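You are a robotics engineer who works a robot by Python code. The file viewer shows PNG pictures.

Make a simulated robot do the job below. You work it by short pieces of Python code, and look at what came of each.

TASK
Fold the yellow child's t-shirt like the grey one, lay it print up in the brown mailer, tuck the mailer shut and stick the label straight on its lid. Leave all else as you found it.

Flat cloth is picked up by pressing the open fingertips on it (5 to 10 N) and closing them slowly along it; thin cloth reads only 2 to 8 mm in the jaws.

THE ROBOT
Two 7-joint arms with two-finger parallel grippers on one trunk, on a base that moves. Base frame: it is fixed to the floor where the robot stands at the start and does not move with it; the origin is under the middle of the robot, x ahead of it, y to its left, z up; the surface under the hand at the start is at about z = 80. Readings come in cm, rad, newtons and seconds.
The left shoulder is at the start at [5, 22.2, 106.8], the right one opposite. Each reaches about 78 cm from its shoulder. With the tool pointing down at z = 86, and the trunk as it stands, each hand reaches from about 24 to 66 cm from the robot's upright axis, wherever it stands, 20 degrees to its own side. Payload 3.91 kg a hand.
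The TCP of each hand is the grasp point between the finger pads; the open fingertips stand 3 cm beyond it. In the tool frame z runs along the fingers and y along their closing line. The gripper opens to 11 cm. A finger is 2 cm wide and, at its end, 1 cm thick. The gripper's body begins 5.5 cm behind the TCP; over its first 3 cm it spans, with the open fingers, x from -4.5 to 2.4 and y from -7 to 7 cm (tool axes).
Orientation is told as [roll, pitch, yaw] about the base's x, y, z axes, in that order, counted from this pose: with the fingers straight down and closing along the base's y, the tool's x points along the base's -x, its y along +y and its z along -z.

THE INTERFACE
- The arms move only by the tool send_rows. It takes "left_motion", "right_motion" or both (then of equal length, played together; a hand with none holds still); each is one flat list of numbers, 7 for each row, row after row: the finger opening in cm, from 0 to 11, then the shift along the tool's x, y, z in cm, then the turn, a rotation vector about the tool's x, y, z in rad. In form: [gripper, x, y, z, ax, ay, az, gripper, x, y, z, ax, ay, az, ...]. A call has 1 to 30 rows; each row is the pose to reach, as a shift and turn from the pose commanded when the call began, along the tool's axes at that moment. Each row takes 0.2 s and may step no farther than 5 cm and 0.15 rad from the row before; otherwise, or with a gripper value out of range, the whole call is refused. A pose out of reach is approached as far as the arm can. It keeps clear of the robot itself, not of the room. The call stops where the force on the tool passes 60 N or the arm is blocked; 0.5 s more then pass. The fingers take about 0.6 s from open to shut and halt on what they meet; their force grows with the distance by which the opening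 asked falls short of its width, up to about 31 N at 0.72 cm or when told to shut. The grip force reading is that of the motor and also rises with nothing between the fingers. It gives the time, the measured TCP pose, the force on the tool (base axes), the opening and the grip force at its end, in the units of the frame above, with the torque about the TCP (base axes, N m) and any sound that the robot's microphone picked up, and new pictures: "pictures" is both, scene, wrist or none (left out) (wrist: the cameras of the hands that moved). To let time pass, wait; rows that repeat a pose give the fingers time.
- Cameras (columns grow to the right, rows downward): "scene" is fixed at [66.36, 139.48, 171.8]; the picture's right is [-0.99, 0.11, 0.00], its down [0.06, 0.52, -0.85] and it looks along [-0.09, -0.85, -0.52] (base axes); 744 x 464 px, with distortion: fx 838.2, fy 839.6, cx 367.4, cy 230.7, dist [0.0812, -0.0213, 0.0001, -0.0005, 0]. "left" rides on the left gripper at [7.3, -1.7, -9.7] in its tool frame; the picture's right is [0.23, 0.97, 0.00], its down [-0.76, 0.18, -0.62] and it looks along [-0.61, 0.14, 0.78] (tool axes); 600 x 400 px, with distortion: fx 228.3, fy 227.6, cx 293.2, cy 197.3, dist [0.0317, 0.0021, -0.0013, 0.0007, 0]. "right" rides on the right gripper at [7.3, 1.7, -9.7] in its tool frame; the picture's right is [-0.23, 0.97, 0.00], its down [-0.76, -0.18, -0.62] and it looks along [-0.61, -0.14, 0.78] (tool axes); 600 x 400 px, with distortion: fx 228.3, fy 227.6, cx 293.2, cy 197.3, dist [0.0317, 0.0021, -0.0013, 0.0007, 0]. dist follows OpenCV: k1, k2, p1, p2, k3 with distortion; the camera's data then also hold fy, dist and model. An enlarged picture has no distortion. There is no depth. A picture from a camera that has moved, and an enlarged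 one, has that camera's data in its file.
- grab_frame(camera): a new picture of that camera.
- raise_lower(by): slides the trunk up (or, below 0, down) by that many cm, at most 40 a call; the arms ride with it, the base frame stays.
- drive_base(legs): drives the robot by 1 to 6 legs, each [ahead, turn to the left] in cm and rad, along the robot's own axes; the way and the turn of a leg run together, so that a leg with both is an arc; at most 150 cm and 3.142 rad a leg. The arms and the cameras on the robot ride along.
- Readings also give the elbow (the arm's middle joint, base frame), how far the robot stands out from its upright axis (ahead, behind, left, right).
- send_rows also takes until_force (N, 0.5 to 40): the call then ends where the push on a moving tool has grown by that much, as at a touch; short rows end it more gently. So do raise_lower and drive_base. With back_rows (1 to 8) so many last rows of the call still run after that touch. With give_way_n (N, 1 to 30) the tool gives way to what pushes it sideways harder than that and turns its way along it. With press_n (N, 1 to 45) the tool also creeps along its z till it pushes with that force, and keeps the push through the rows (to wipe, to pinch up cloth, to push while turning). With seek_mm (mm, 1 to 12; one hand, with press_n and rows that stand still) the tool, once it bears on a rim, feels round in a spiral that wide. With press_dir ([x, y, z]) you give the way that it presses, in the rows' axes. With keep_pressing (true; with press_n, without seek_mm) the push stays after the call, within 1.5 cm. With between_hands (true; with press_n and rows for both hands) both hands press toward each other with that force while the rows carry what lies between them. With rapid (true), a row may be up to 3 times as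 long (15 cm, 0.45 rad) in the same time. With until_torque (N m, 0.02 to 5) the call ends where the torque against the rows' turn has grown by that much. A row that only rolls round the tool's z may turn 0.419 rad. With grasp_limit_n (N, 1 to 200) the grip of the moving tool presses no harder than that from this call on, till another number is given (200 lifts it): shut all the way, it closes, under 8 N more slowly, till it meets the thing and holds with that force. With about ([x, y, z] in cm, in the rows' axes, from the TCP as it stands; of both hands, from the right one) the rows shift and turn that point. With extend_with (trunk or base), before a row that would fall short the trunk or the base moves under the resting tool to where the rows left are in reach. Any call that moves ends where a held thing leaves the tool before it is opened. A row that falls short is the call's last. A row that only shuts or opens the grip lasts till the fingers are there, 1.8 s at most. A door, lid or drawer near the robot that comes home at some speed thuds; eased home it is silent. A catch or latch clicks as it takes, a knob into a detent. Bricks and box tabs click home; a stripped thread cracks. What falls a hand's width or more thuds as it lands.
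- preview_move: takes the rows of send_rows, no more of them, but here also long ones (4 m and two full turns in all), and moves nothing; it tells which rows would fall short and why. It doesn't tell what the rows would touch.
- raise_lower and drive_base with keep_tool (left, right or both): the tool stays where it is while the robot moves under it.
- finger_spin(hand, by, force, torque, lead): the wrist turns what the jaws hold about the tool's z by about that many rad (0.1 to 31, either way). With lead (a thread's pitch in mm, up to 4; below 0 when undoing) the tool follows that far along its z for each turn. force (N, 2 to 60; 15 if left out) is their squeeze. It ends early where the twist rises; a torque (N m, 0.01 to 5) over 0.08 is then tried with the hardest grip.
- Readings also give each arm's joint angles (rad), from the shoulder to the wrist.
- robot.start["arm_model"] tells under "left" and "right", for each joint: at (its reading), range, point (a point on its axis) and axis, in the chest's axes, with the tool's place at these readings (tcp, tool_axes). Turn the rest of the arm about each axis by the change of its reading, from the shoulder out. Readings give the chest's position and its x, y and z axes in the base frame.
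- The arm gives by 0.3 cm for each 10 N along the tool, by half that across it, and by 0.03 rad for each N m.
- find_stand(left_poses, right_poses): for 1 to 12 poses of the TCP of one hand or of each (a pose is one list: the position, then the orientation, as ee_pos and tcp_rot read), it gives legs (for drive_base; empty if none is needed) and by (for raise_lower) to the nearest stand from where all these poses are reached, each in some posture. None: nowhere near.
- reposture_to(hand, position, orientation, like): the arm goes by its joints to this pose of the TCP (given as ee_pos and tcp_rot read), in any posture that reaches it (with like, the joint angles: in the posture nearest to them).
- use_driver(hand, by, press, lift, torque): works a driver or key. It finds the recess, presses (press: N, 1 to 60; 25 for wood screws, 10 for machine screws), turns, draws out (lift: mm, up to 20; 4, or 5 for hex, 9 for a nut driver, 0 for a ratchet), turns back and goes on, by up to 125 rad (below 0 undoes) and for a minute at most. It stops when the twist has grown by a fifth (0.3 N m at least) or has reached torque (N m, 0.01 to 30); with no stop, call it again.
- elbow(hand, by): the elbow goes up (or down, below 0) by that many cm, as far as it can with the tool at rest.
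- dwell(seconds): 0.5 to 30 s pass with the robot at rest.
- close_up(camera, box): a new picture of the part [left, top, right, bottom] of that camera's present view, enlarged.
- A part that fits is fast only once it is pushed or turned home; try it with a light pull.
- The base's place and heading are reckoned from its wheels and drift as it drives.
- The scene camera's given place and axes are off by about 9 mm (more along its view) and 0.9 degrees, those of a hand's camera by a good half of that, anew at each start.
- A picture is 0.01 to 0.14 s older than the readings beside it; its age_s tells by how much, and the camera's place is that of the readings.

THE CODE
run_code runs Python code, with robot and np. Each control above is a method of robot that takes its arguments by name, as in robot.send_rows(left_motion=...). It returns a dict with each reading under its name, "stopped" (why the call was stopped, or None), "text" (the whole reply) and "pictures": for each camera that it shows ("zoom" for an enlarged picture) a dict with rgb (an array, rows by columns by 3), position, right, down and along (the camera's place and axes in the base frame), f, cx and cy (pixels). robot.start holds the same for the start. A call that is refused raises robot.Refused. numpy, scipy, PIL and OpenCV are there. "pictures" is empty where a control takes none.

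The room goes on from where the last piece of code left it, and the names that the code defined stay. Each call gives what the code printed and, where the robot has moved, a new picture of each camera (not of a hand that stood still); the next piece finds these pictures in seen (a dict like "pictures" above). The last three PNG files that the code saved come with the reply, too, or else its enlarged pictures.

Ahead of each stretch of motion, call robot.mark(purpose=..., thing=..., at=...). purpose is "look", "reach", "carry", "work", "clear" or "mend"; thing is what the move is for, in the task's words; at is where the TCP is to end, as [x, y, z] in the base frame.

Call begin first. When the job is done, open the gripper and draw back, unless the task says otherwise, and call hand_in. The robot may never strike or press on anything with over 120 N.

Request:
begin()

```text
The code runs in /workdir/runs/start0.
t: 0.0
left_ee_pos: [38.86, 28.9, 101.17]
left_tcp_rot: [0.0, 0.0, 0.0]
left_contact_force: [0.0, 0.0, 0.0]
left_wrist_torque: [0.0, 0.0, 0.0]
left_opening: 11.01
left_grasp_force: 0.0
left_joint angles: [-0.436, 2.258, 0.574, 1.915, 2.162, -1.398, 0.635]
left_elbow: [14.9, 44.5, 124.0]
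right_ee_pos: [40.06, -5.29, 96.84]
right_tcp_rot: [0.0, -0.002, -0.002]
right_contact_force: [0.0, 0.0, 0.0]
right_wrist_torque: [0.0, 0.0, 0.0]
right_opening: 11.01
right_grasp_force: 0.0
right_joint angles: [1.929, 0.428, -1.696, 1.782, -1.248, 1.531, -1.815]
right_elbow: [31.2, -32.8, 116.4]
trunk travel left (down, up): [-31.0, 17.2]
robot x, y, heading: [-0.0, -0.1, -0.0]
stands out: [44.0, 29.0, 52.0, 38.0]
chest position: [0.0, -0.0, 106.81]
chest axes: [[1.0, 0.0, 0.0], [0.0, 1.0, 0.0], [0.0, 0.0, 1.0]]
at 0 s; pictures: scene, right, left
```

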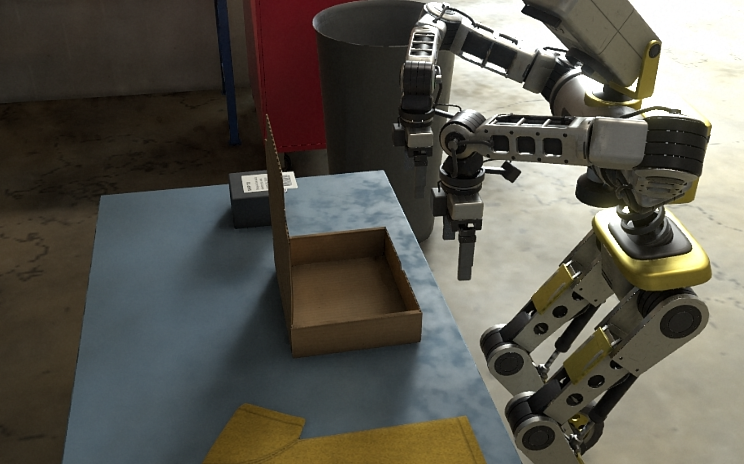

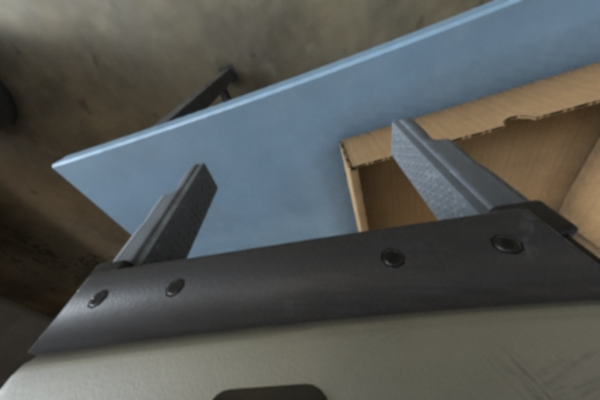

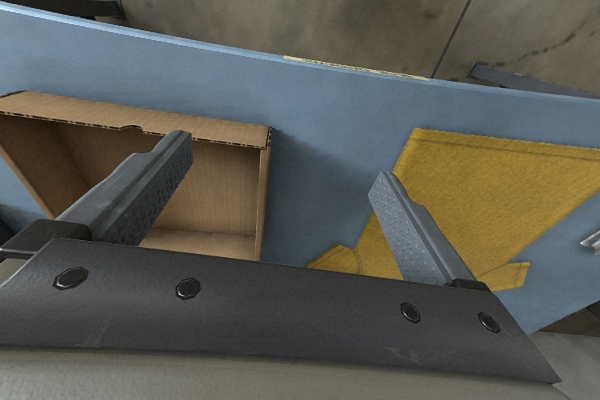

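```python
import numpy as np, cv2
from PIL import Image
print(robot.start.keys())
for k,v in robot.start['pictures'].items():
    print(k,{a:(b if a!='rgb' else b.shape) for a,b in v.items()})
print(robot.start['arm_model'])
print(robot.start['text'])
for k,v in robot.start['pictures'].items():
    im=Image.fromarray(v['rgb']); im=im.resize((im.width*2,im.height*2),Image.LANCZOS); im.save(f'start_{k}.png')
```

```text
dict_keys(['stopped', 'text', 't', 'left_ee_pos', 'left_tcp_rot', 'left_contact_force', 'left_wrist_torque', 'left_opening', 'left_grasp_force', 'left_joint angles', 'left_elbow', 'right_ee_pos', 'right_tcp_rot', 'right_contact_force', 'right_wrist_torque', 'right_opening', 'right_grasp_force', 'right_joint angles', 'right_elbow', 'trunk travel left (down, up)', 'robot x, y, heading', 'stands out', 'chest position', 'chest axes', 'pictures', 'arm_model'])
scene {'position': array([ 66.36, 139.48, 171.8 ]), 'right': array([-0.9941,  0.1087,  0.    ]), 'down': array([ 0.0567,  0.5183, -0.8533]), 'along': array([-0.0927, -0.8483, -0.5213]), 'f': 838.2, 'cx': 367.4, 'cy': 230.7, 'fy': 839.6, 'dist': array([ 0.0812, -0.0213,  0.0001, -0.0005,  0.    ]), 'model': 'radial', 'age_s': 0.083, 'rgb': (464, 744, 3)}
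right {'position': array([ 32.7 ,  -3.54, 106.6 ]), 'right': array([ 0.229 ,  0.9734, -0.0016]), 'down': array([ 0.7599, -0.1779,  0.6252]), 'along': array([ 0.6083, -0.1444, -0.7805]), 'f': 228.3, 'cx': 293.2, 'cy': 197.3, 'fy': 227.6, 'dist': array([ 0.0317,  0.0021, -0.0013,  0.0007,  0.    ]), 'model': 'radial', 'age_s': 0.042, 'rgb': (400, 600, 3)}
left {'position': array([ 31.71,  27.15, 110.9 ]), 'right': array([-0.2262,  0.9741, -0.0018]), 'down': array([0.761 , 0.1778, 0.6239]), 'along': array([ 0.608 ,  0.1397, -0.7815]), 'f': 228.3, 'cx': 293.2, 'cy': 197.3, 'fy': 227.6, 'dist': array([ 0.0317,  0.0021, -0.0013,  0.0007,  0.    ]), 'model': 'radial', 'age_s': 0.048, 'rgb': (400, 600, 3)}
{'left': {'at': [-0.43703, 2.25933, 0.57369, 1.91428, 2.16299, -1.39888, 0.63513], 'range': [[-1.15192, 2.96706], [-0.40143, 2.56563], [-2.56563, 2.56563], [0.03491, 2.51327], [-2.86234, 2.86234], [-2.00713, 2.00713], [-3.00197, 3.00197]], 'point': [[5.0, 15.78, 0.0], [5.0, 22.22, 0.0], [7.4, 29.12, 5.14], [14.88, 44.52, 17.18], [23.33, 40.35, 16.7], [38.86, 28.9, 13.35], [38.86, 28.9, 7.85]], 'axis': [[0.0, -1.0, 0.0], [0.906, 0.0, -0.4233], [-0.269, -0.7722, -0.5756], [0.2172, 0.5336, -0.8173], [-0.793, 0.5848, 0.171], [-0.5936, -0.8048, -0.0003], [-0.0002, -0.0002, 1.0]], 'slides': [False, False, False, False, False, False, False], 'tcp': [38.86, 28.9, -5.65], 'tool_axes': [[-1.0, 0.0004, -0.0002], [0.0004, 1.0, 0.0002], [0.0002, 0.0002, -1.0]]}, 'right': {'at': [1.92911, 0.42778, -1.69663, 1.78111, -1.24843, 1.53065, -1.81444], 'range': [[-1.15192, 2.96706], [-0.40143, 2.56563], [-2.56563, 2.56563], [0.03491, 2.51327], [-2.86234, 2.86234], [-2.00713, 2.00713], [-3.00197, 3.00197]], 'point': [[5.0, -15.78, 0.0], [5.0, -22.22, 0.0], [12.61, -25.93, 2.85], [31.22, -32.77, 9.55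], [35.29, -24.27, 9.81], [40.04, -5.28, 9.02], [40.04, -5.29, 3.52]], 'axis': [[0.0, -1.0, 0.0], [0.3507, 0.0, -0.9365], [0.8521, -0.4149, 0.3191], [-0.2992, 0.1142, 0.9473], [0.2422, 0.9694, -0.0404], [-0.9702, 0.2423, -0.0013], [0.0012, -0.0005, -1.0]], 'slides': [False, False, False, False, False, False, False], 'tcp': [40.06, -5.29, -9.98], 'tool_axes': [[-1.0, 0.0011, -0.0012], [0.0011, 1.0, -0.0005], [0.0012, -0.0005, -1.0]]}}
t: 0.0
left_ee_pos: [38.86, 28.9, 101.17]
left_tcp_rot: [0.0, 0.0, 0.0]
left_contact_force: [0.0, 0.0, 0.0]
left_wrist_torque: [0.0, 0.0, 0.0]
left_opening: 11.01
left_grasp_force: 0.0
left_joint angles: [-0.436, 2.258, 0.574, 1.915, 2.162, -1.398, 0.635]
left_elbow: [14.9, 44.5, 124.0]
right_ee_pos: [40.06, -5.29, 96.84]
right_tcp_rot: [0.0, -0.002, -0.002]
right_contact_force: [0.0, 0.0, 0.0]
right_wrist_torque: [0.0, 0.0, 0.0]
right_opening: 11.01
right_grasp_force: 0.0
right_joint angles: [1.929, 0.428, -1.696, 1.782, -1.248, 1.531, -1.815]
right_elbow: [31.2, -32.8, 116.4]
trunk travel left (down, up): [-31.0, 17.2]
robot x, y, heading: [-0.0, -0.1, -0.0]
stands out: [44.0, 29.0, 52.0, 38.0]
chest position: [0.0, -0.0, 106.81]
chest axes: [[1.0, 0.0, 0.0], [0.0, 1.0, 0.0], [0.0, 0.0, 1.0]]
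at 0 s; pictures: start_scene.png, start_right.png, start_left.png
```

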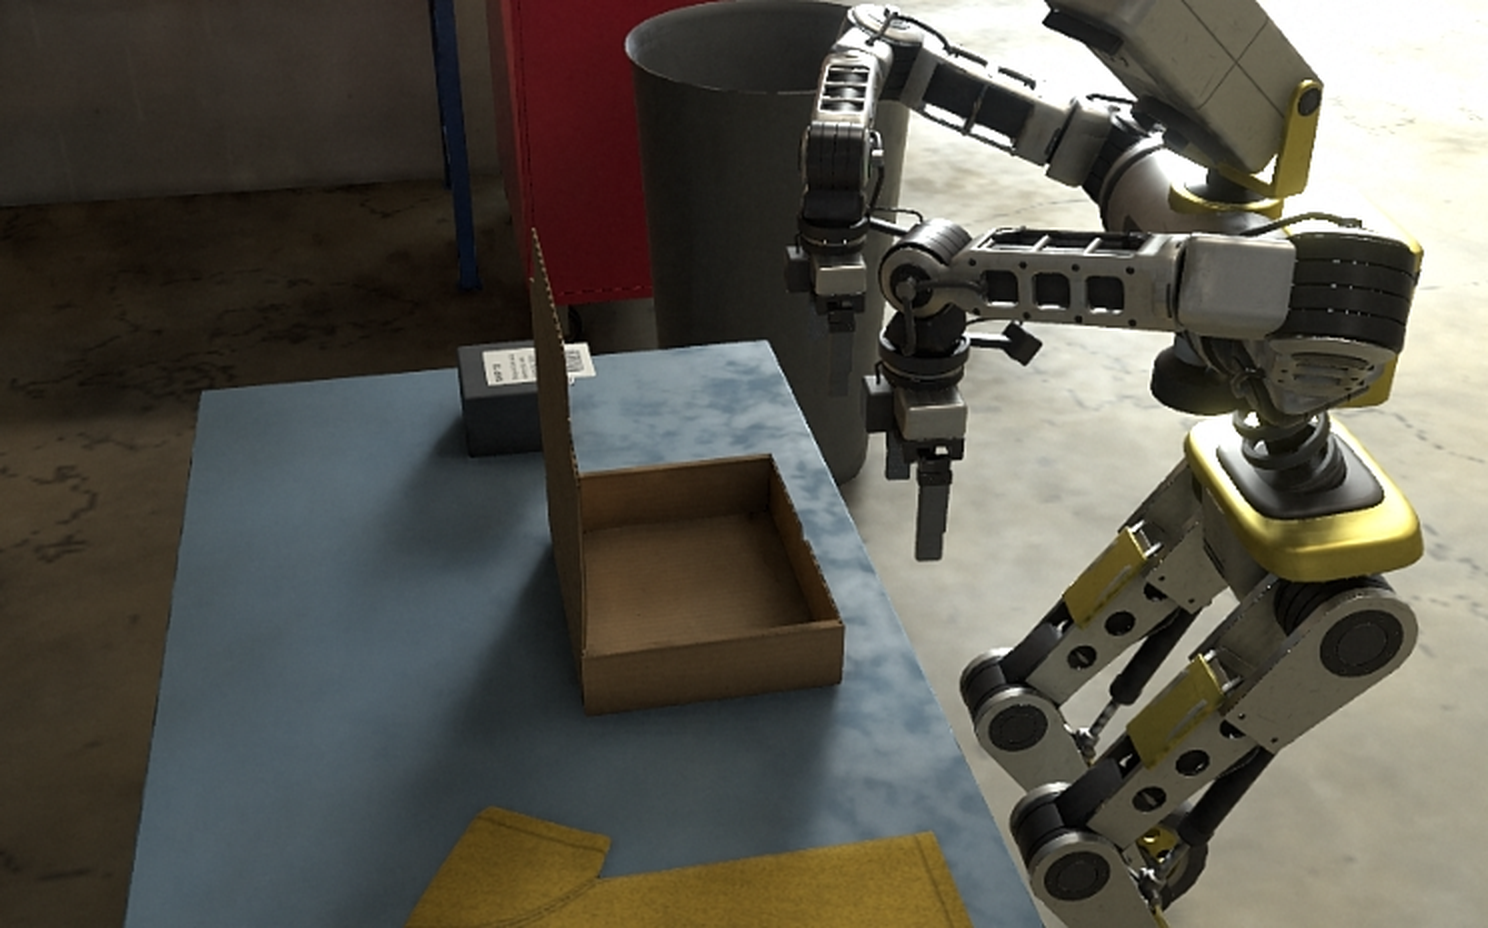

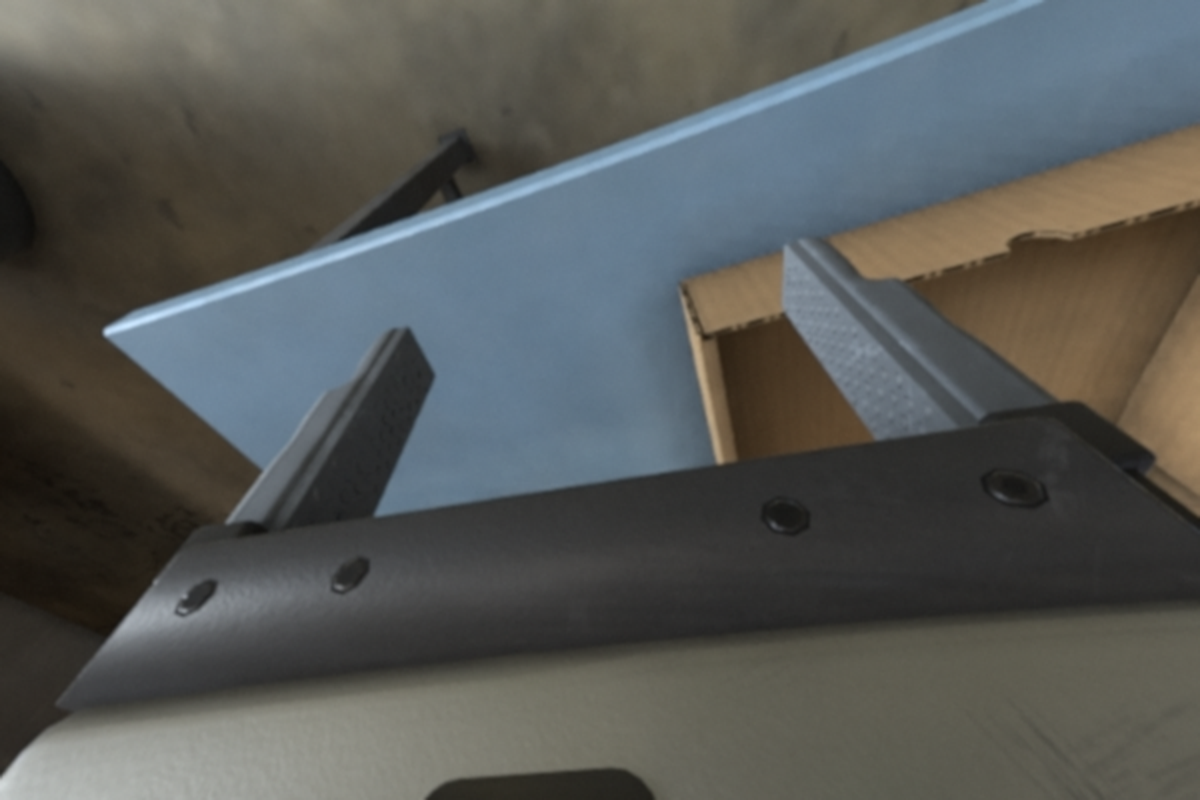

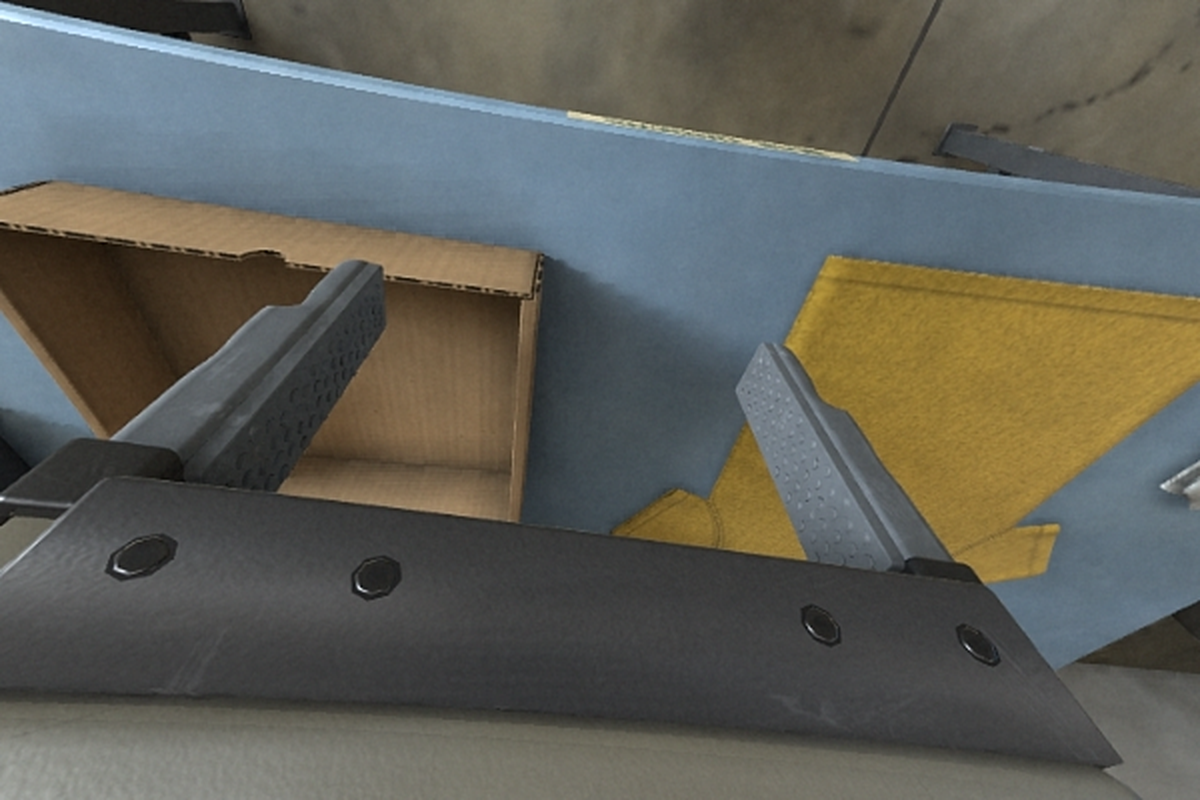

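```python
from scipy.spatial.transform import Rotation as Rot
def Kd(p):
    K=np.array([[p['f'],0,p['cx']],[0,p.get('fy',p['f']),p['cy']],[0,0,1.]])
    d=np.array(p['dist'],float) if p.get('dist') is not None else np.zeros(5)
    return K,d
def Rc(p):
    R=np.array([p['right'],p['down'],p['along']],float)
    u,s,vt=np.linalg.svd(R); return u@vt
def ray(p,u,v):
    K,d=Kd(p)
    x=cv2.undistortPointsIter(np.array([[[u,v]]],float),K,d,None,None,(cv2.TERM_CRITERIA_COUNT|cv2.TERM_CRITERIA_EPS,50,1e-10))[0,0]
    r=Rc(p).T@np.array([x[0],x[1],1.]); return r/np.linalg.norm(r)
def hit(p,u,v,z=80.,ax=2):
    r=ray(p,u,v); o=np.array(p['position'],float); return o+r*(z-o[ax])/r[ax]
def proj(p,P):
    P=np.atleast_2d(np.array(P,float)); K,d=Kd(p)
    Q=(P-np.array(p['position']))@Rc(p).T
    x=Q[:,0]/Q[:,2]; y=Q[:,1]/Q[:,2]; r2=x*x+y*y
    k=1+d[0]*r2+d[1]*r2**2+d[4]*r2**3
    xd=x*k+2*d[2]*x*y+d[3]*(r2+2*x*x); yd=y*k+d[2]*(r2+2*y*y)+2*d[3]*x*y
    uv=np.stack([K[0,0]*xd+K[0,2],K[1,1]*yd+K[1,2]],1)
    uv[(Q[:,2]<=0)|(r2>4)]=-1e4
    return uv
def tri(obs):
    A=np.zeros((3,3));b=np.zeros(3)
    for p,u,v in obs:
        r=ray(p,u,v);M=np.eye(3)-np.outer(r,r);A+=M;b+=M@np.array(p['position'])
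    X=np.linalg.solve(A,b)
    return X,[float(np.linalg.norm(np.cross(X-np.array(p['position']),ray(p,u,v)))) for p,u,v in obs]
def topdown(p,xr,yr,z=80.,s=12,grid=5,name=None):
    # picture: up=+x, left=+y
    H=int((xr[1]-xr[0])*s);W=int((yr[1]-yr[0])*s)
    X=xr[1]-(np.arange(H)+.5)/s;Y=yr[1]-(np.arange(W)+.5)/s
    XX,YY=np.meshgrid(X,Y,indexing='ij')
    uv=proj(p,np.stack([XX.ravel(),YY.ravel(),np.full(XX.size,z)],1)).astype(np.float32)
    im=cv2.remap(np.ascontiguousarray(p['rgb']),uv[:,0].reshape(H,W),uv[:,1].reshape(H,W),cv2.INTER_CUBIC)
    if grid:
        ov=im.copy()
        for x in np.arange(np.ceil(xr[0]/grid)*grid,xr[1],grid):
            r=int((xr[1]-x)*s);cv2.line(ov,(0,r),(W,r),(255,255,255),1)
        for y in np.arange(np.ceil(yr[0]/grid)*grid,yr[1],grid):
            c=int((yr[1]-y)*s);cv2.line(ov,(c,0),(c,H),(255,255,255),1)
        im=cv2.addWeighted(ov,.3,im,.7,0)
        for x in np.arange(np.ceil(xr[0]/grid)*grid,xr[1],grid):
            r=int((xr[1]-x)*s);cv2.putText(im,f'{x:g}',(2,r-2),0,.45,(255,80,80),1)
        for y in np.arange(np.ceil(yr[0]/grid)*grid,yr[1],grid):
            c=int((yr[1]-y)*s);cv2.putText(im,f'{y:g}',(c+2,12),0,.45,(80,255,80),1)
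    if name: Image.fromarray(im).save(name)
    return im
def save(p,name,k=2,gamma=1.0):
    a=p['rgb']
    if gamma!=1: a=(255*(a/255.)**gamma).astype(np.uint8)
    im=Image.fromarray(a); im.resize((int(im.width*k),int(im.height*k)),Image.LANCZOS).save(name)
S0=robot.start['pictures']
topdown(S0['scene'],(30,110),(-40,75),s=10,name='td_scene.png')
topdown(S0['left'],(30,110),(-10,125),s=10,name='td_left.png')
topdown(S0['right'],(30,90),(-50,40),s=10,name='td_right.png')
```

```text
at 0 s; pictures: td_scene.png, td_left.png, td_right.png
```

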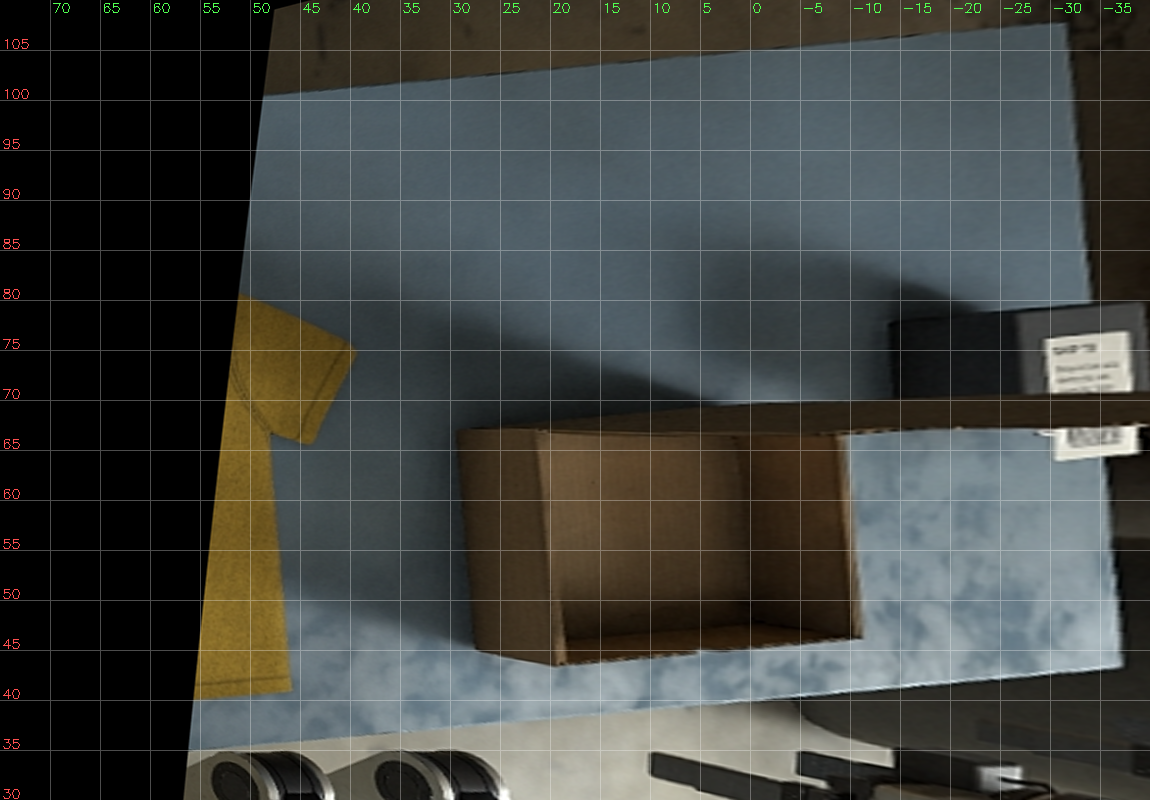

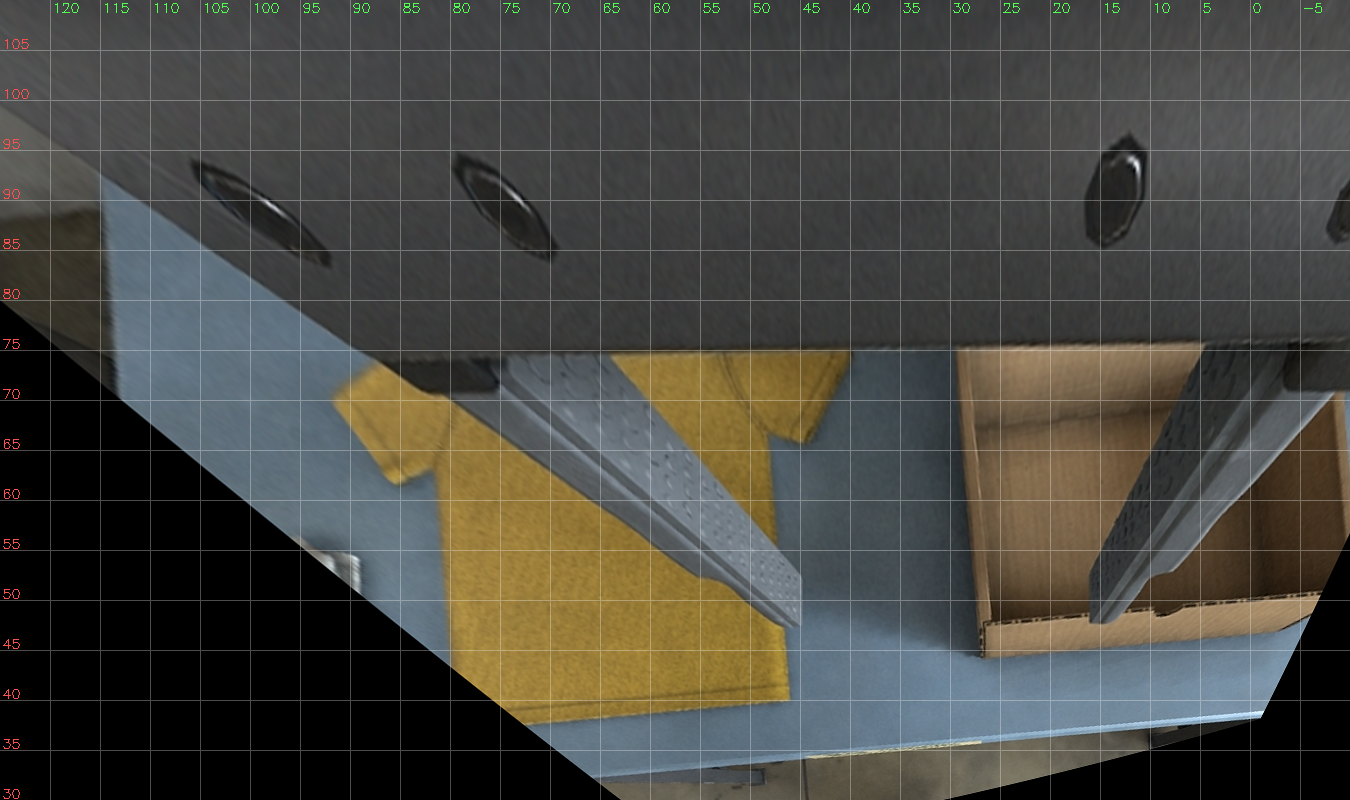

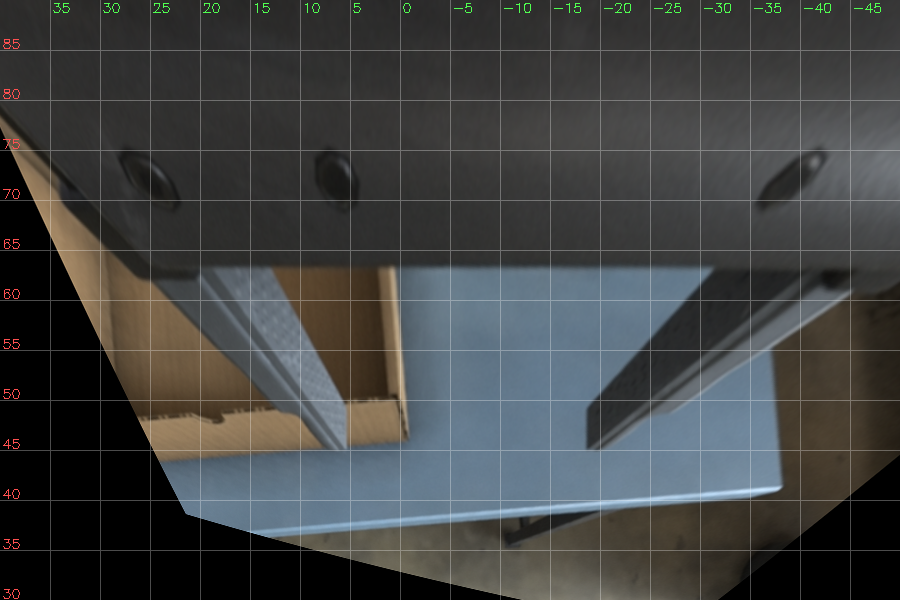

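```python
z1=robot.close_up(camera='scene',box=[220,100,450,370])
print(z1['text']); print({k:(v if k!='rgb' else v.shape) for k,v in z1['pictures']['zoom'].items()})
z2=robot.close_up(camera='scene',box=[215,150,335,240])
z3=robot.close_up(camera='left',box=[500,180,600,280])
save(z1['pictures']['zoom'],'z1.png',1.5,0.7);save(z2['pictures']['zoom'],'z2.png',1.5,0.8);save(z3['pictures']['zoom'],'z3.png',1)
```

```text
1.72 times; it has an f, cx and cy of its own
{'position': array([ 66.36, 139.48, 171.8 ]), 'right': array([-0.9941,  0.1087,  0.    ]), 'down': array([ 0.0567,  0.5183, -0.8533]), 'along': array([-0.0927, -0.8483, -0.5213]), 'f': 1438.9, 'cx': 427.1, 'cy': 223.5, 'age_s': 0.083, 'rgb': (462, 744, 3)}
at 0 s; pictures: z1.png, z2.png, z3.png
```

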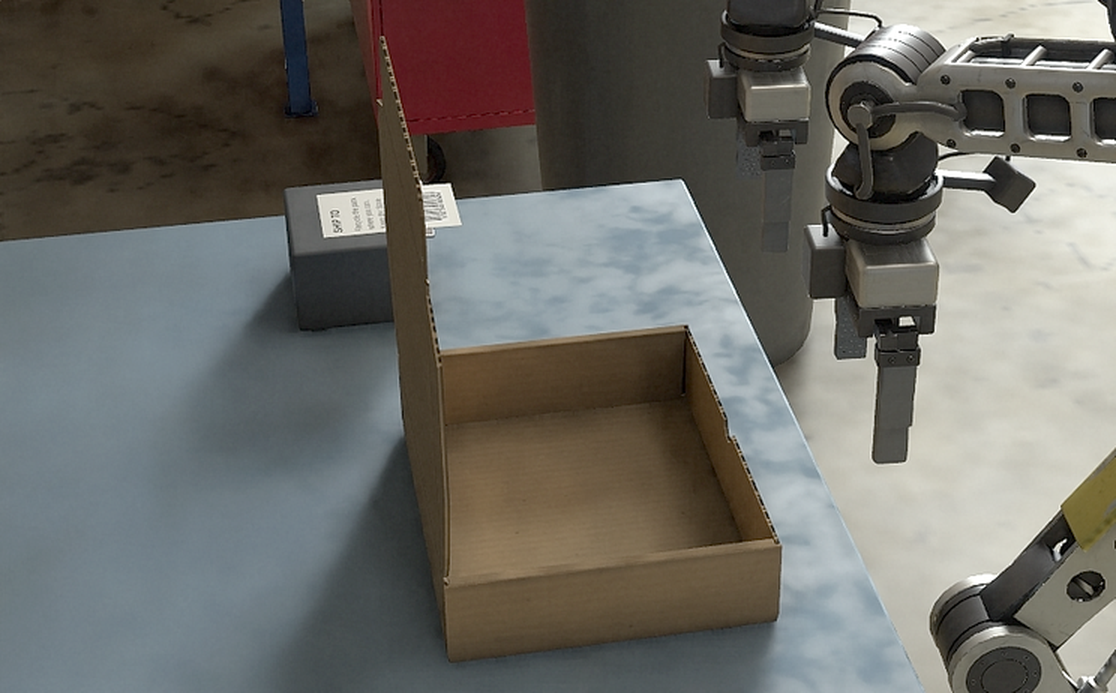

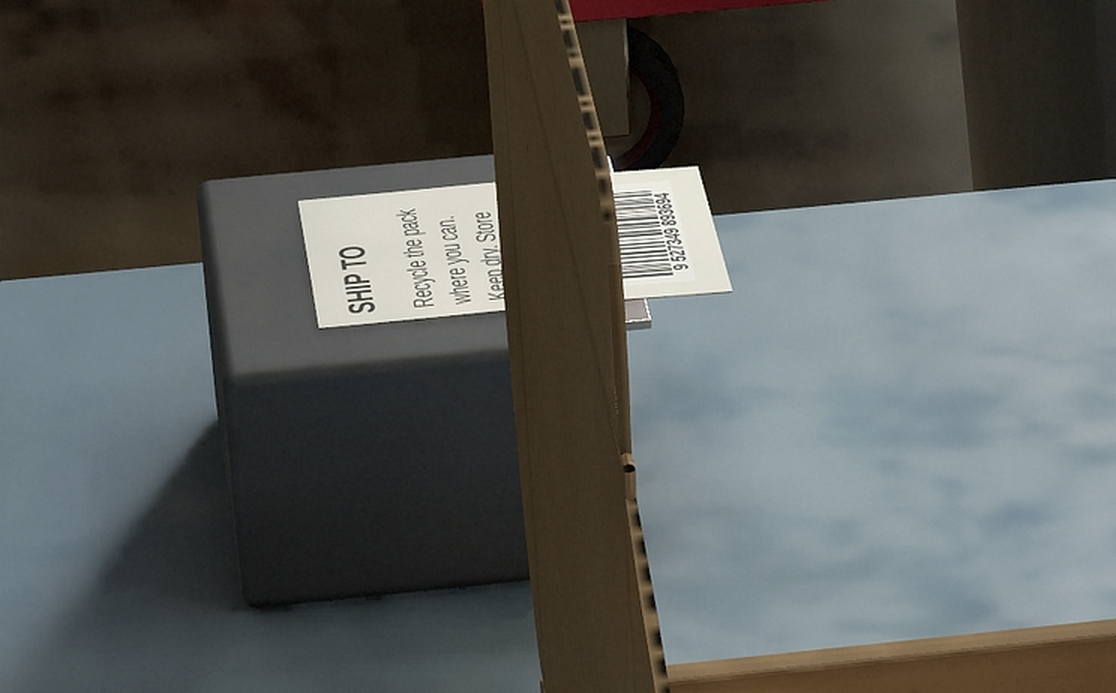

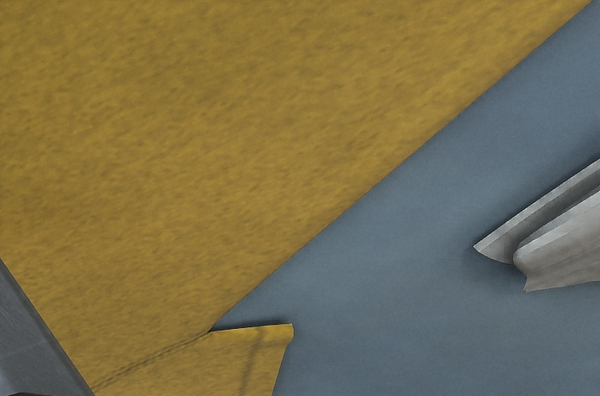

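```python
sc=S0['scene']
for n,(u,v) in dict(tbl_near_r=(384,170.5),tbl_far_r=(101,196),tbl_near_l=(521,463),tbl_far_l=(63,463)).items(): print(n,hit(sc,u,v).round(1))
for n,(u,v) in dict(a=(53,165),b=(515,2)).items(): print(n,hit(S0['right'],u,v).round(1))
for n,(u,v) in dict(a=(0,10),b=(599,101)).items(): print(n,hit(S0['left'],u,v).round(1))
# knees / hip
for y in (10,15,20): print('left knee front',y,hit(sc,505,425,y,1).round(1),'right knee front',hit(sc,480,345,-y,1).round(1))
for y in (0,10,15): print('hip front',y,hit(sc,640,285,y,1).round(1),hit(sc,594,220,-y,1).round(1))
# table legs on floor
print('leg r',hit(S0['right'],228,72,0).round(1),'leg l',hit(S0['left'],478,70,0).round(1))
z=robot.close_up(camera='left',box=[0,0,300,120]);save(z['pictures']['zoom'],'z1.png',2,0.7)
z=robot.close_up(camera='left',box=[380,0,600,120]);save(z['pictures']['zoom'],'z2.png',2,0.7)
z=robot.close_up(camera='right',box=[100,30,300,160]);save(z['pictures']['zoom'],'z3.png',2,0.7)
```

```text
tbl_near_r [ 43.1 -36.7  80. ]
tbl_far_r [107.6 -31.1  80. ]
tbl_near_l [35.  56.1 80. ]
tbl_far_l [100.2  48.6  80. ]
a [ 41.1 -37.7  80. ]
b [36.9 14.9 80. ]
a [39.  -1.5 80. ]
b [32.4 66.  80. ]
left knee front 10 [22.3 10.  41.2] right knee front [ 23.6 -10.   47. ]
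left knee front 15 [24.  15.  46.2] right knee front [ 22.2 -15.   42.9]
left knee front 20 [25.7 20.  51.3] right knee front [ 20.8 -20.   38.7]
hip front 0 [-6.9  0.  68.8] [ 5.4  0.  85.6]
hip front 10 [-1.7 10.  76.2] [  1.  -10.   79.4]
hip front 15 [ 1.  15.  79.9] [ -1.1 -15.   76.3]
leg r [ 45.2 -34.2   0. ] leg l [ 33.7 107.    0. ]
at 0 s; pictures: z1.png, z2.png, z3.png
```

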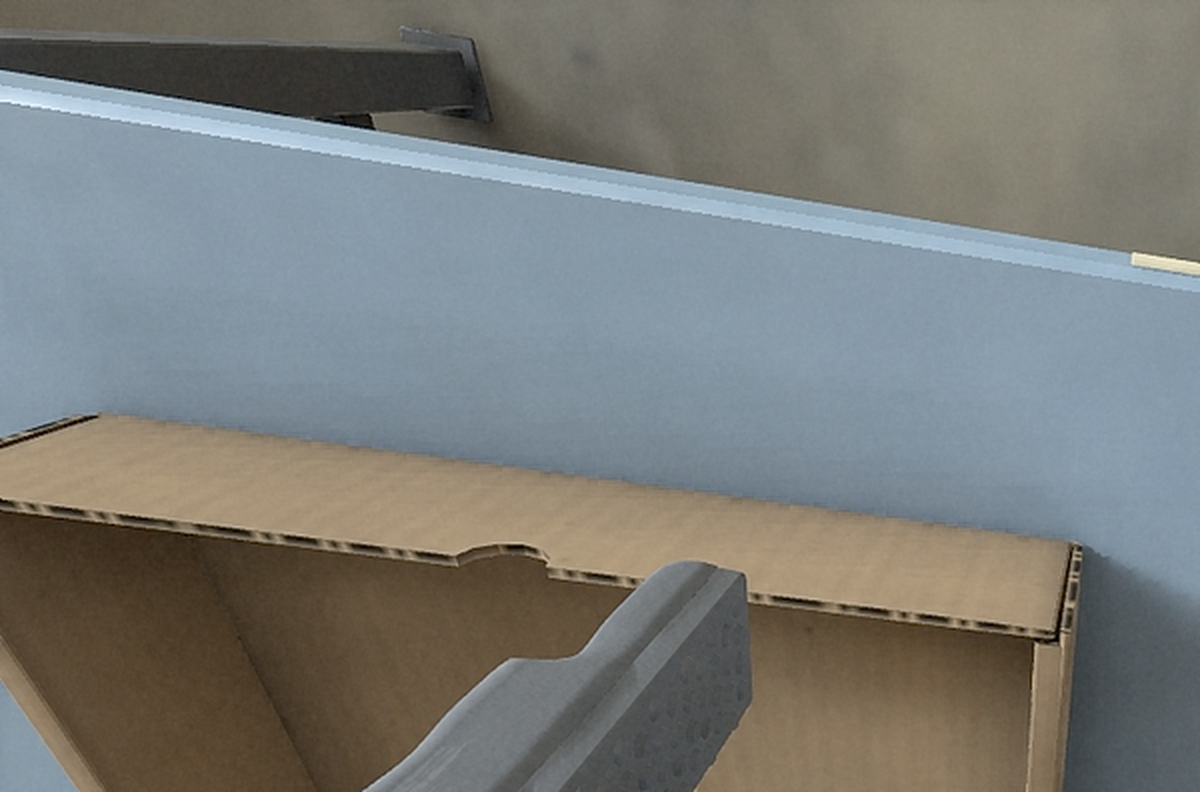

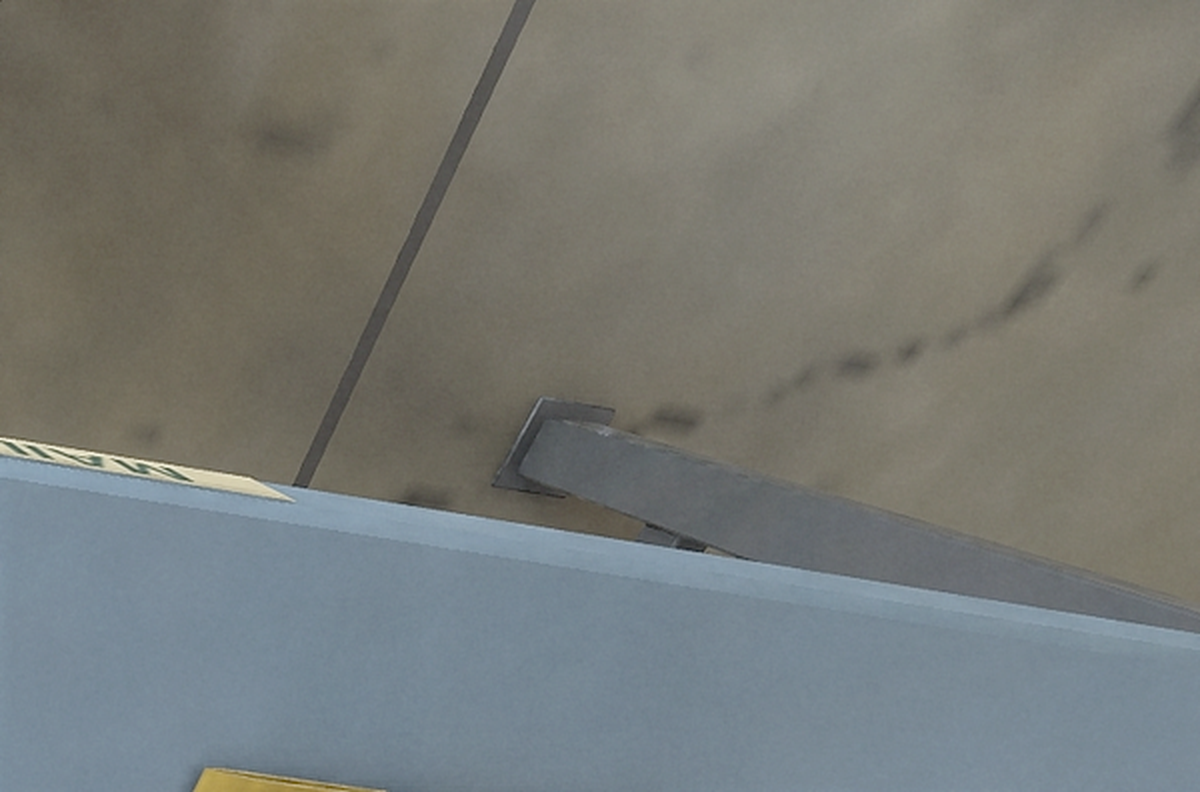

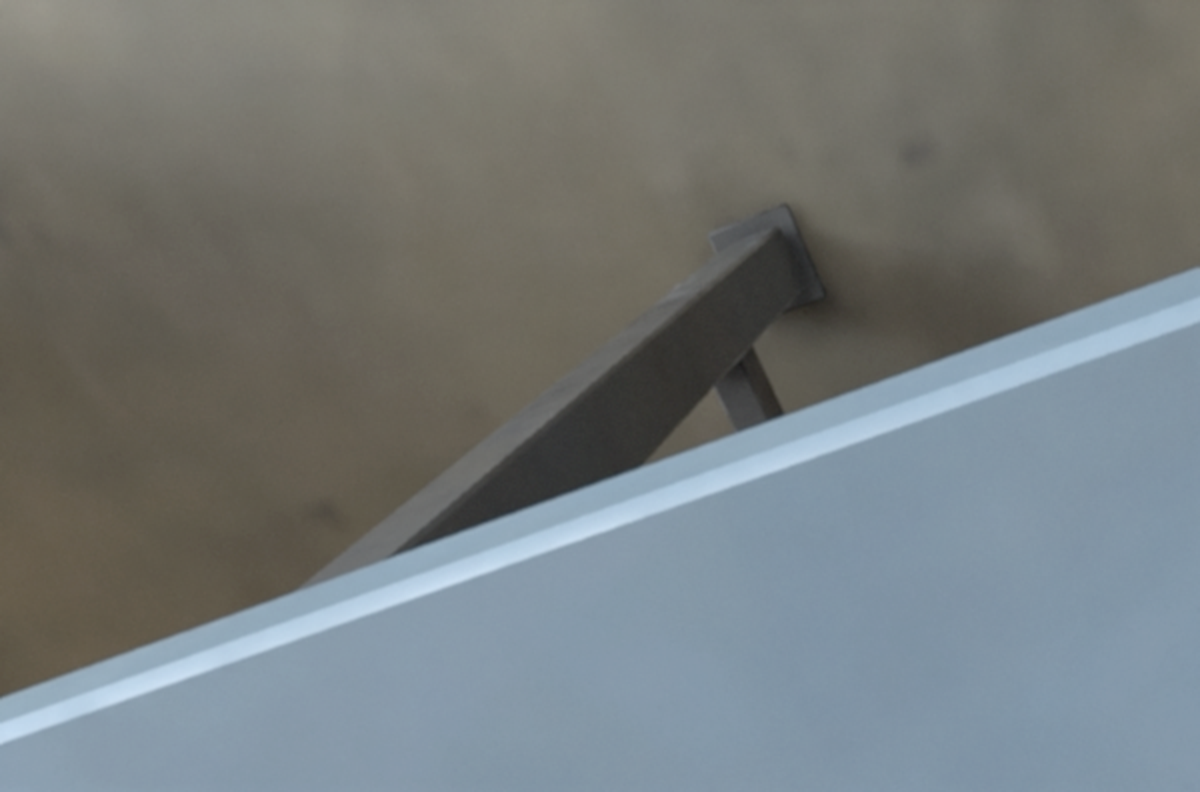

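```python
TH=np.radians(5.1)
def T2B(u,v,z=None):
    p=[u*np.cos(TH)-v*np.sin(TH),u*np.sin(TH)+v*np.cos(TH)]
    return np.array(p if z is None else p+[z])
def B2T(p):
    q=np.array(p,float).copy(); q[0]=p[0]*np.cos(TH)+p[1]*np.sin(TH); q[1]=-p[0]*np.sin(TH)+p[1]*np.cos(TH); return q
robot.mark(purpose='reach',thing="yellow child's t-shirt",at=list(T2B(8+38.9,59+28.9,101.2)))
r=robot.drive_base(legs=[[0,np.pi/2+TH],[51,0],[8*np.pi/2,-np.pi/2]])
print(r['text'])
```

```text
t: 11.1
left_ee_pos: [43.33, 89.87, 101.17]
left_tcp_rot: [0.0, 0.0, 0.058]
left_contact_force: [1.4, -0.7, -0.8]
left_wrist_torque: [-0.08, 0.25, 0.05]
left_opening: 11.01
left_grasp_force: 0.1
left_joint angles: [-0.436, 2.258, 0.572, 1.915, 2.162, -1.398, 0.635]
left_elbow: [18.5, 104.1, 124.0]
right_ee_pos: [46.53, 55.78, 96.86]
right_tcp_rot: [0.0, -0.002, 0.058]
right_contact_force: [0.4, -0.4, 1.1]
right_wrist_torque: [-0.04, 0.19, 0.0]
right_opening: 11.01
right_grasp_force: 0.1
right_joint angles: [1.929, 0.429, -1.695, 1.782, -1.25, 1.532, -1.815]
right_elbow: [39.3, 27.9, 116.3]
trunk travel left (down, up): [-31.0, 17.2]
robot x, y, heading: [6.34, 58.97, 0.056]
stands out: [44.0, 29.0, 52.0, 38.0]
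chest position: [6.22, 58.78, 106.81]
chest axes: [[0.9983, 0.0579, 0.0], [-0.0579, 0.9983, 0.0001], [0.0, -0.0001, 1.0]]
at 11 s; pictures: scene, right, left
```

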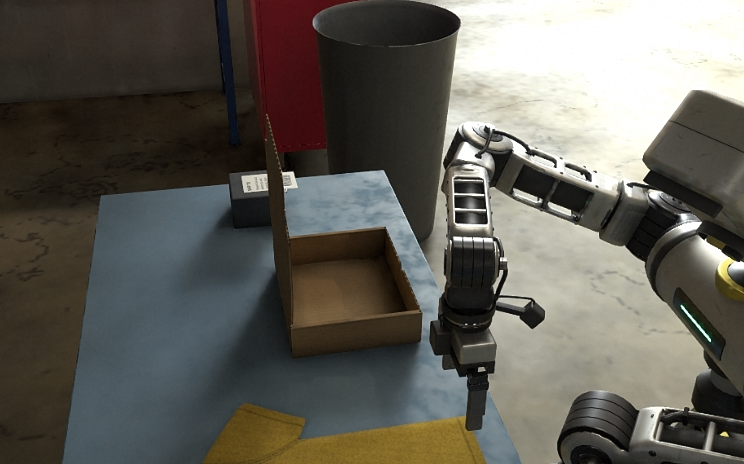

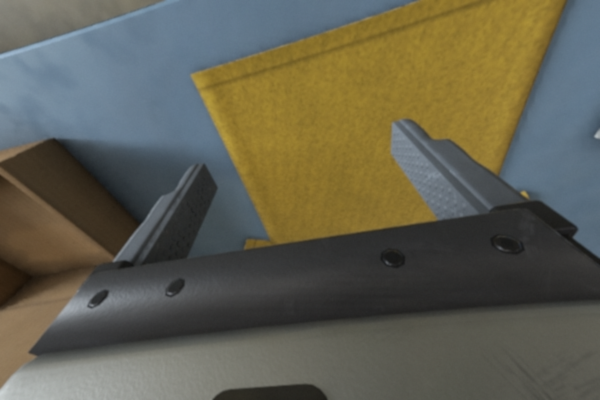

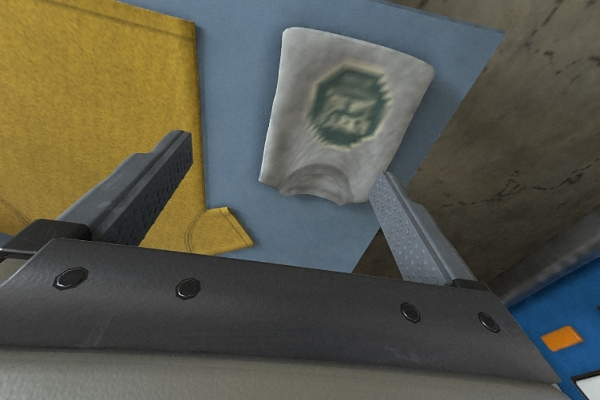

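```python
L1=robot.grab_frame(camera='left')['pictures']['left']; R1=robot.grab_frame(camera='right')['pictures']['right']; SC1=seen['scene']
z=robot.close_up(camera='left',box=[220,10,480,220]);ZG=z['pictures']['zoom'];save(ZG,'z1.png',2)
topdown(L1,(28,90),(35,120),s=14,name='td_left.png')
topdown(R1,(28,90),(15,110),s=12,name='td_right.png')
```

```text
at 11 s; pictures: z1.png, td_left.png, td_right.png
```

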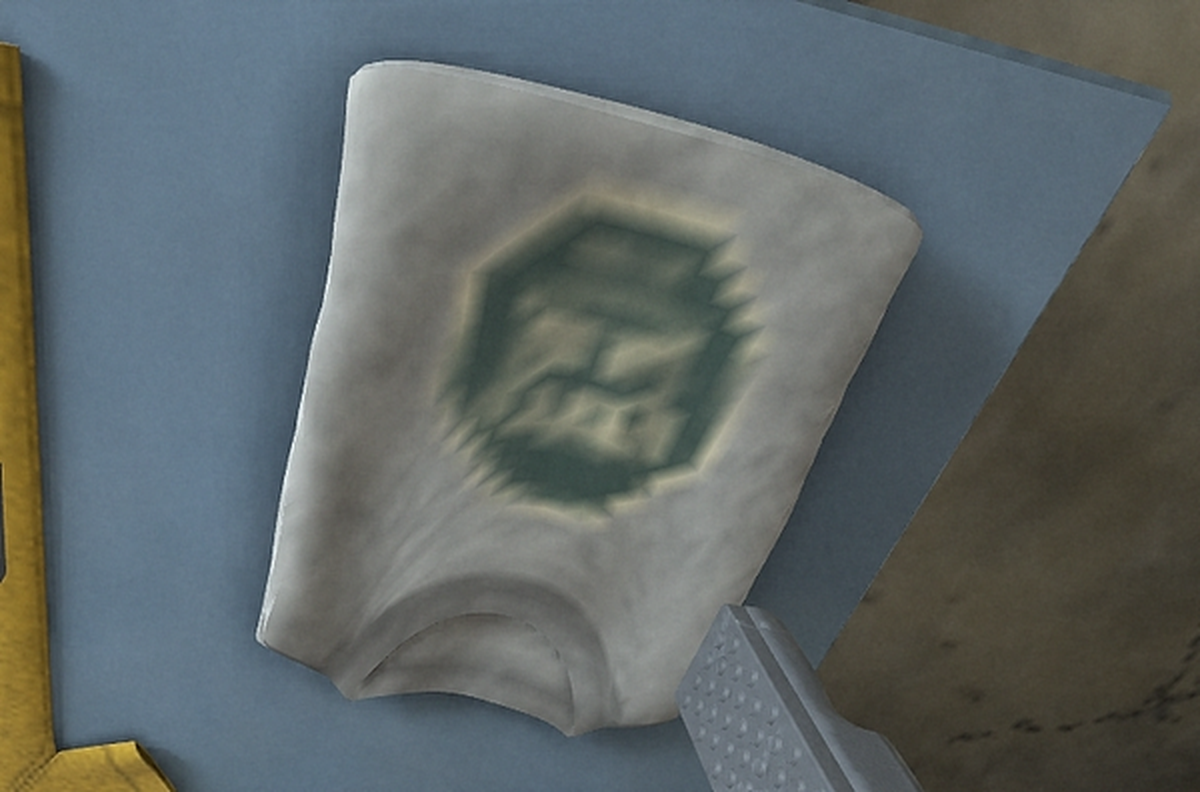

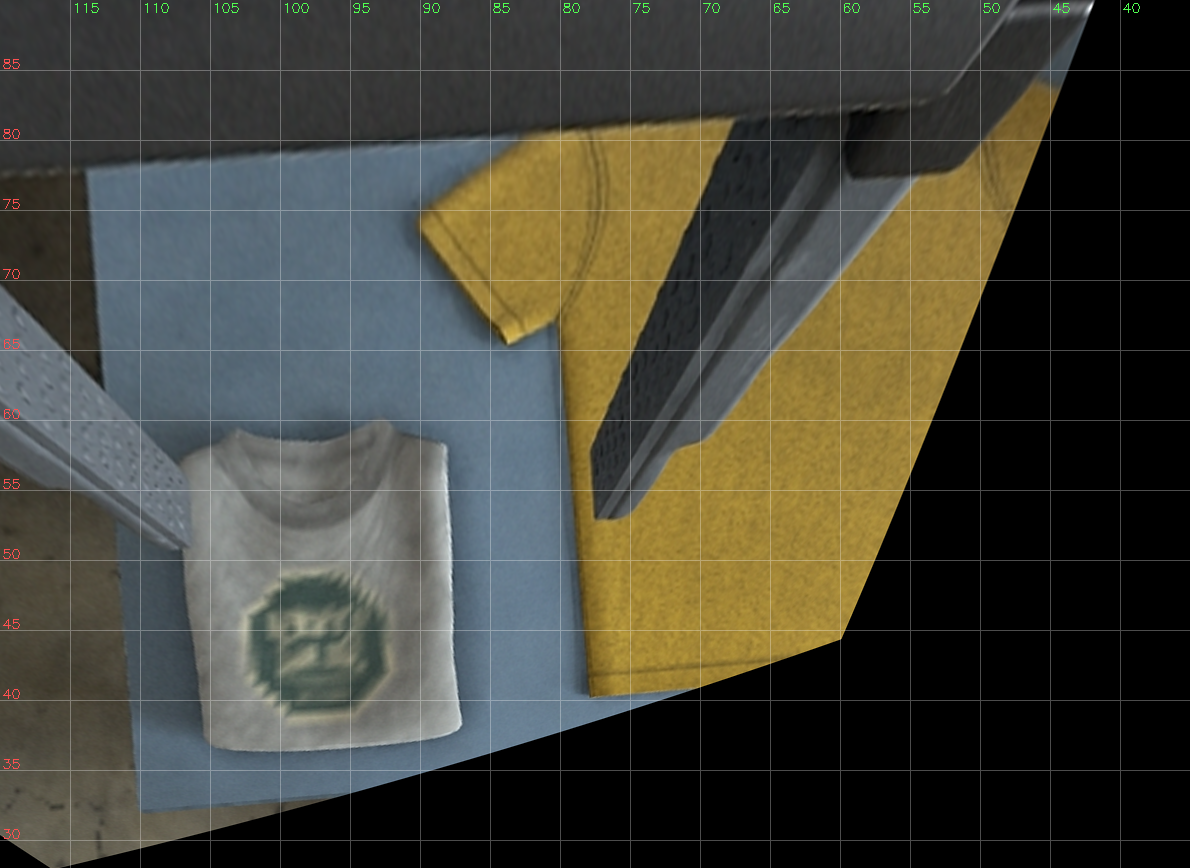

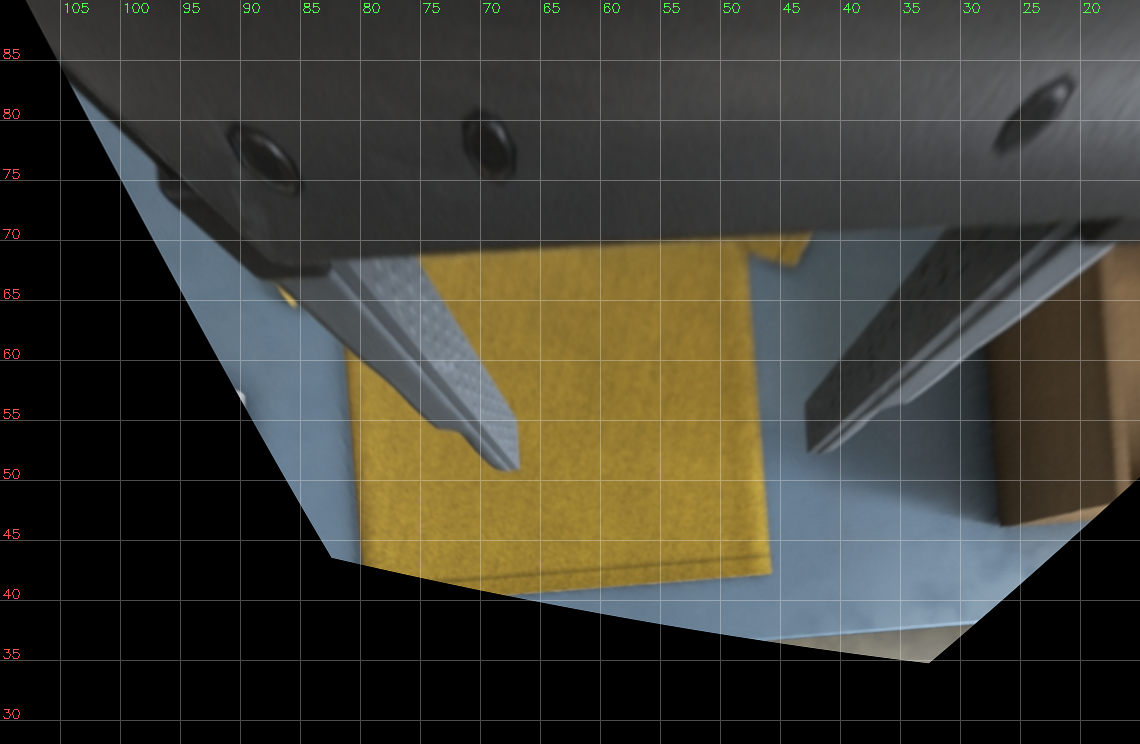

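```python
z=robot.close_up(camera='scene',box=[195,385,325,464]);save(z['pictures']['zoom'],'z1.png',1.6,0.7)
z=robot.close_up(camera='left',box=[170,180,290,260]);save(z['pictures']['zoom'],'z2.png',2,0.9)
z=robot.close_up(camera='left',box=[250,150,390,230]);save(z['pictures']['zoom'],'z3.png',2,0.9)
AM=robot.start['arm_model']
def fk(side,q):
    m=AM[side];R=np.eye(3);t=np.zeros(3);pts=[];axs=[]
    for i in range(7):
        a=np.array(m['axis'][i]);a=a/np.linalg.norm(a);p=np.array(m['point'][i])
        pw=R@p+t;aw=R@a;pts.append(pw);axs.append(aw)
        Ri=Rot.from_rotvec(aw*(q[i]-m['at'][i])).as_matrix()
        R=Ri@R;t=Ri@(t-pw)+pw
    return R@np.array(m['tcp'])+t,R@np.array(m['tool_axes']).T,np.array(pts),np.array(axs)
for s in('left','right'):
    p,R,pts,axs=fk(s,r[s+'_joint angles']);print(p.round(2),np.linalg.norm(pts[3]-pts[1]),np.linalg.norm(pts[5]-pts[3]),np.linalg.norm(p-pts[5]))
print(hit(sc,574,190,0,1))
```

```text
[38.85 28.94 -5.68] 29.833819949483654 28.87375467994291 18.999999999999996
[40.07 -5.32 -9.94] 29.83275712313739 28.875134662346507 19.000013158391848
[10.4516412   0.         92.69078823]
at 11 s; pictures: z1.png, z2.png, z3.png
```

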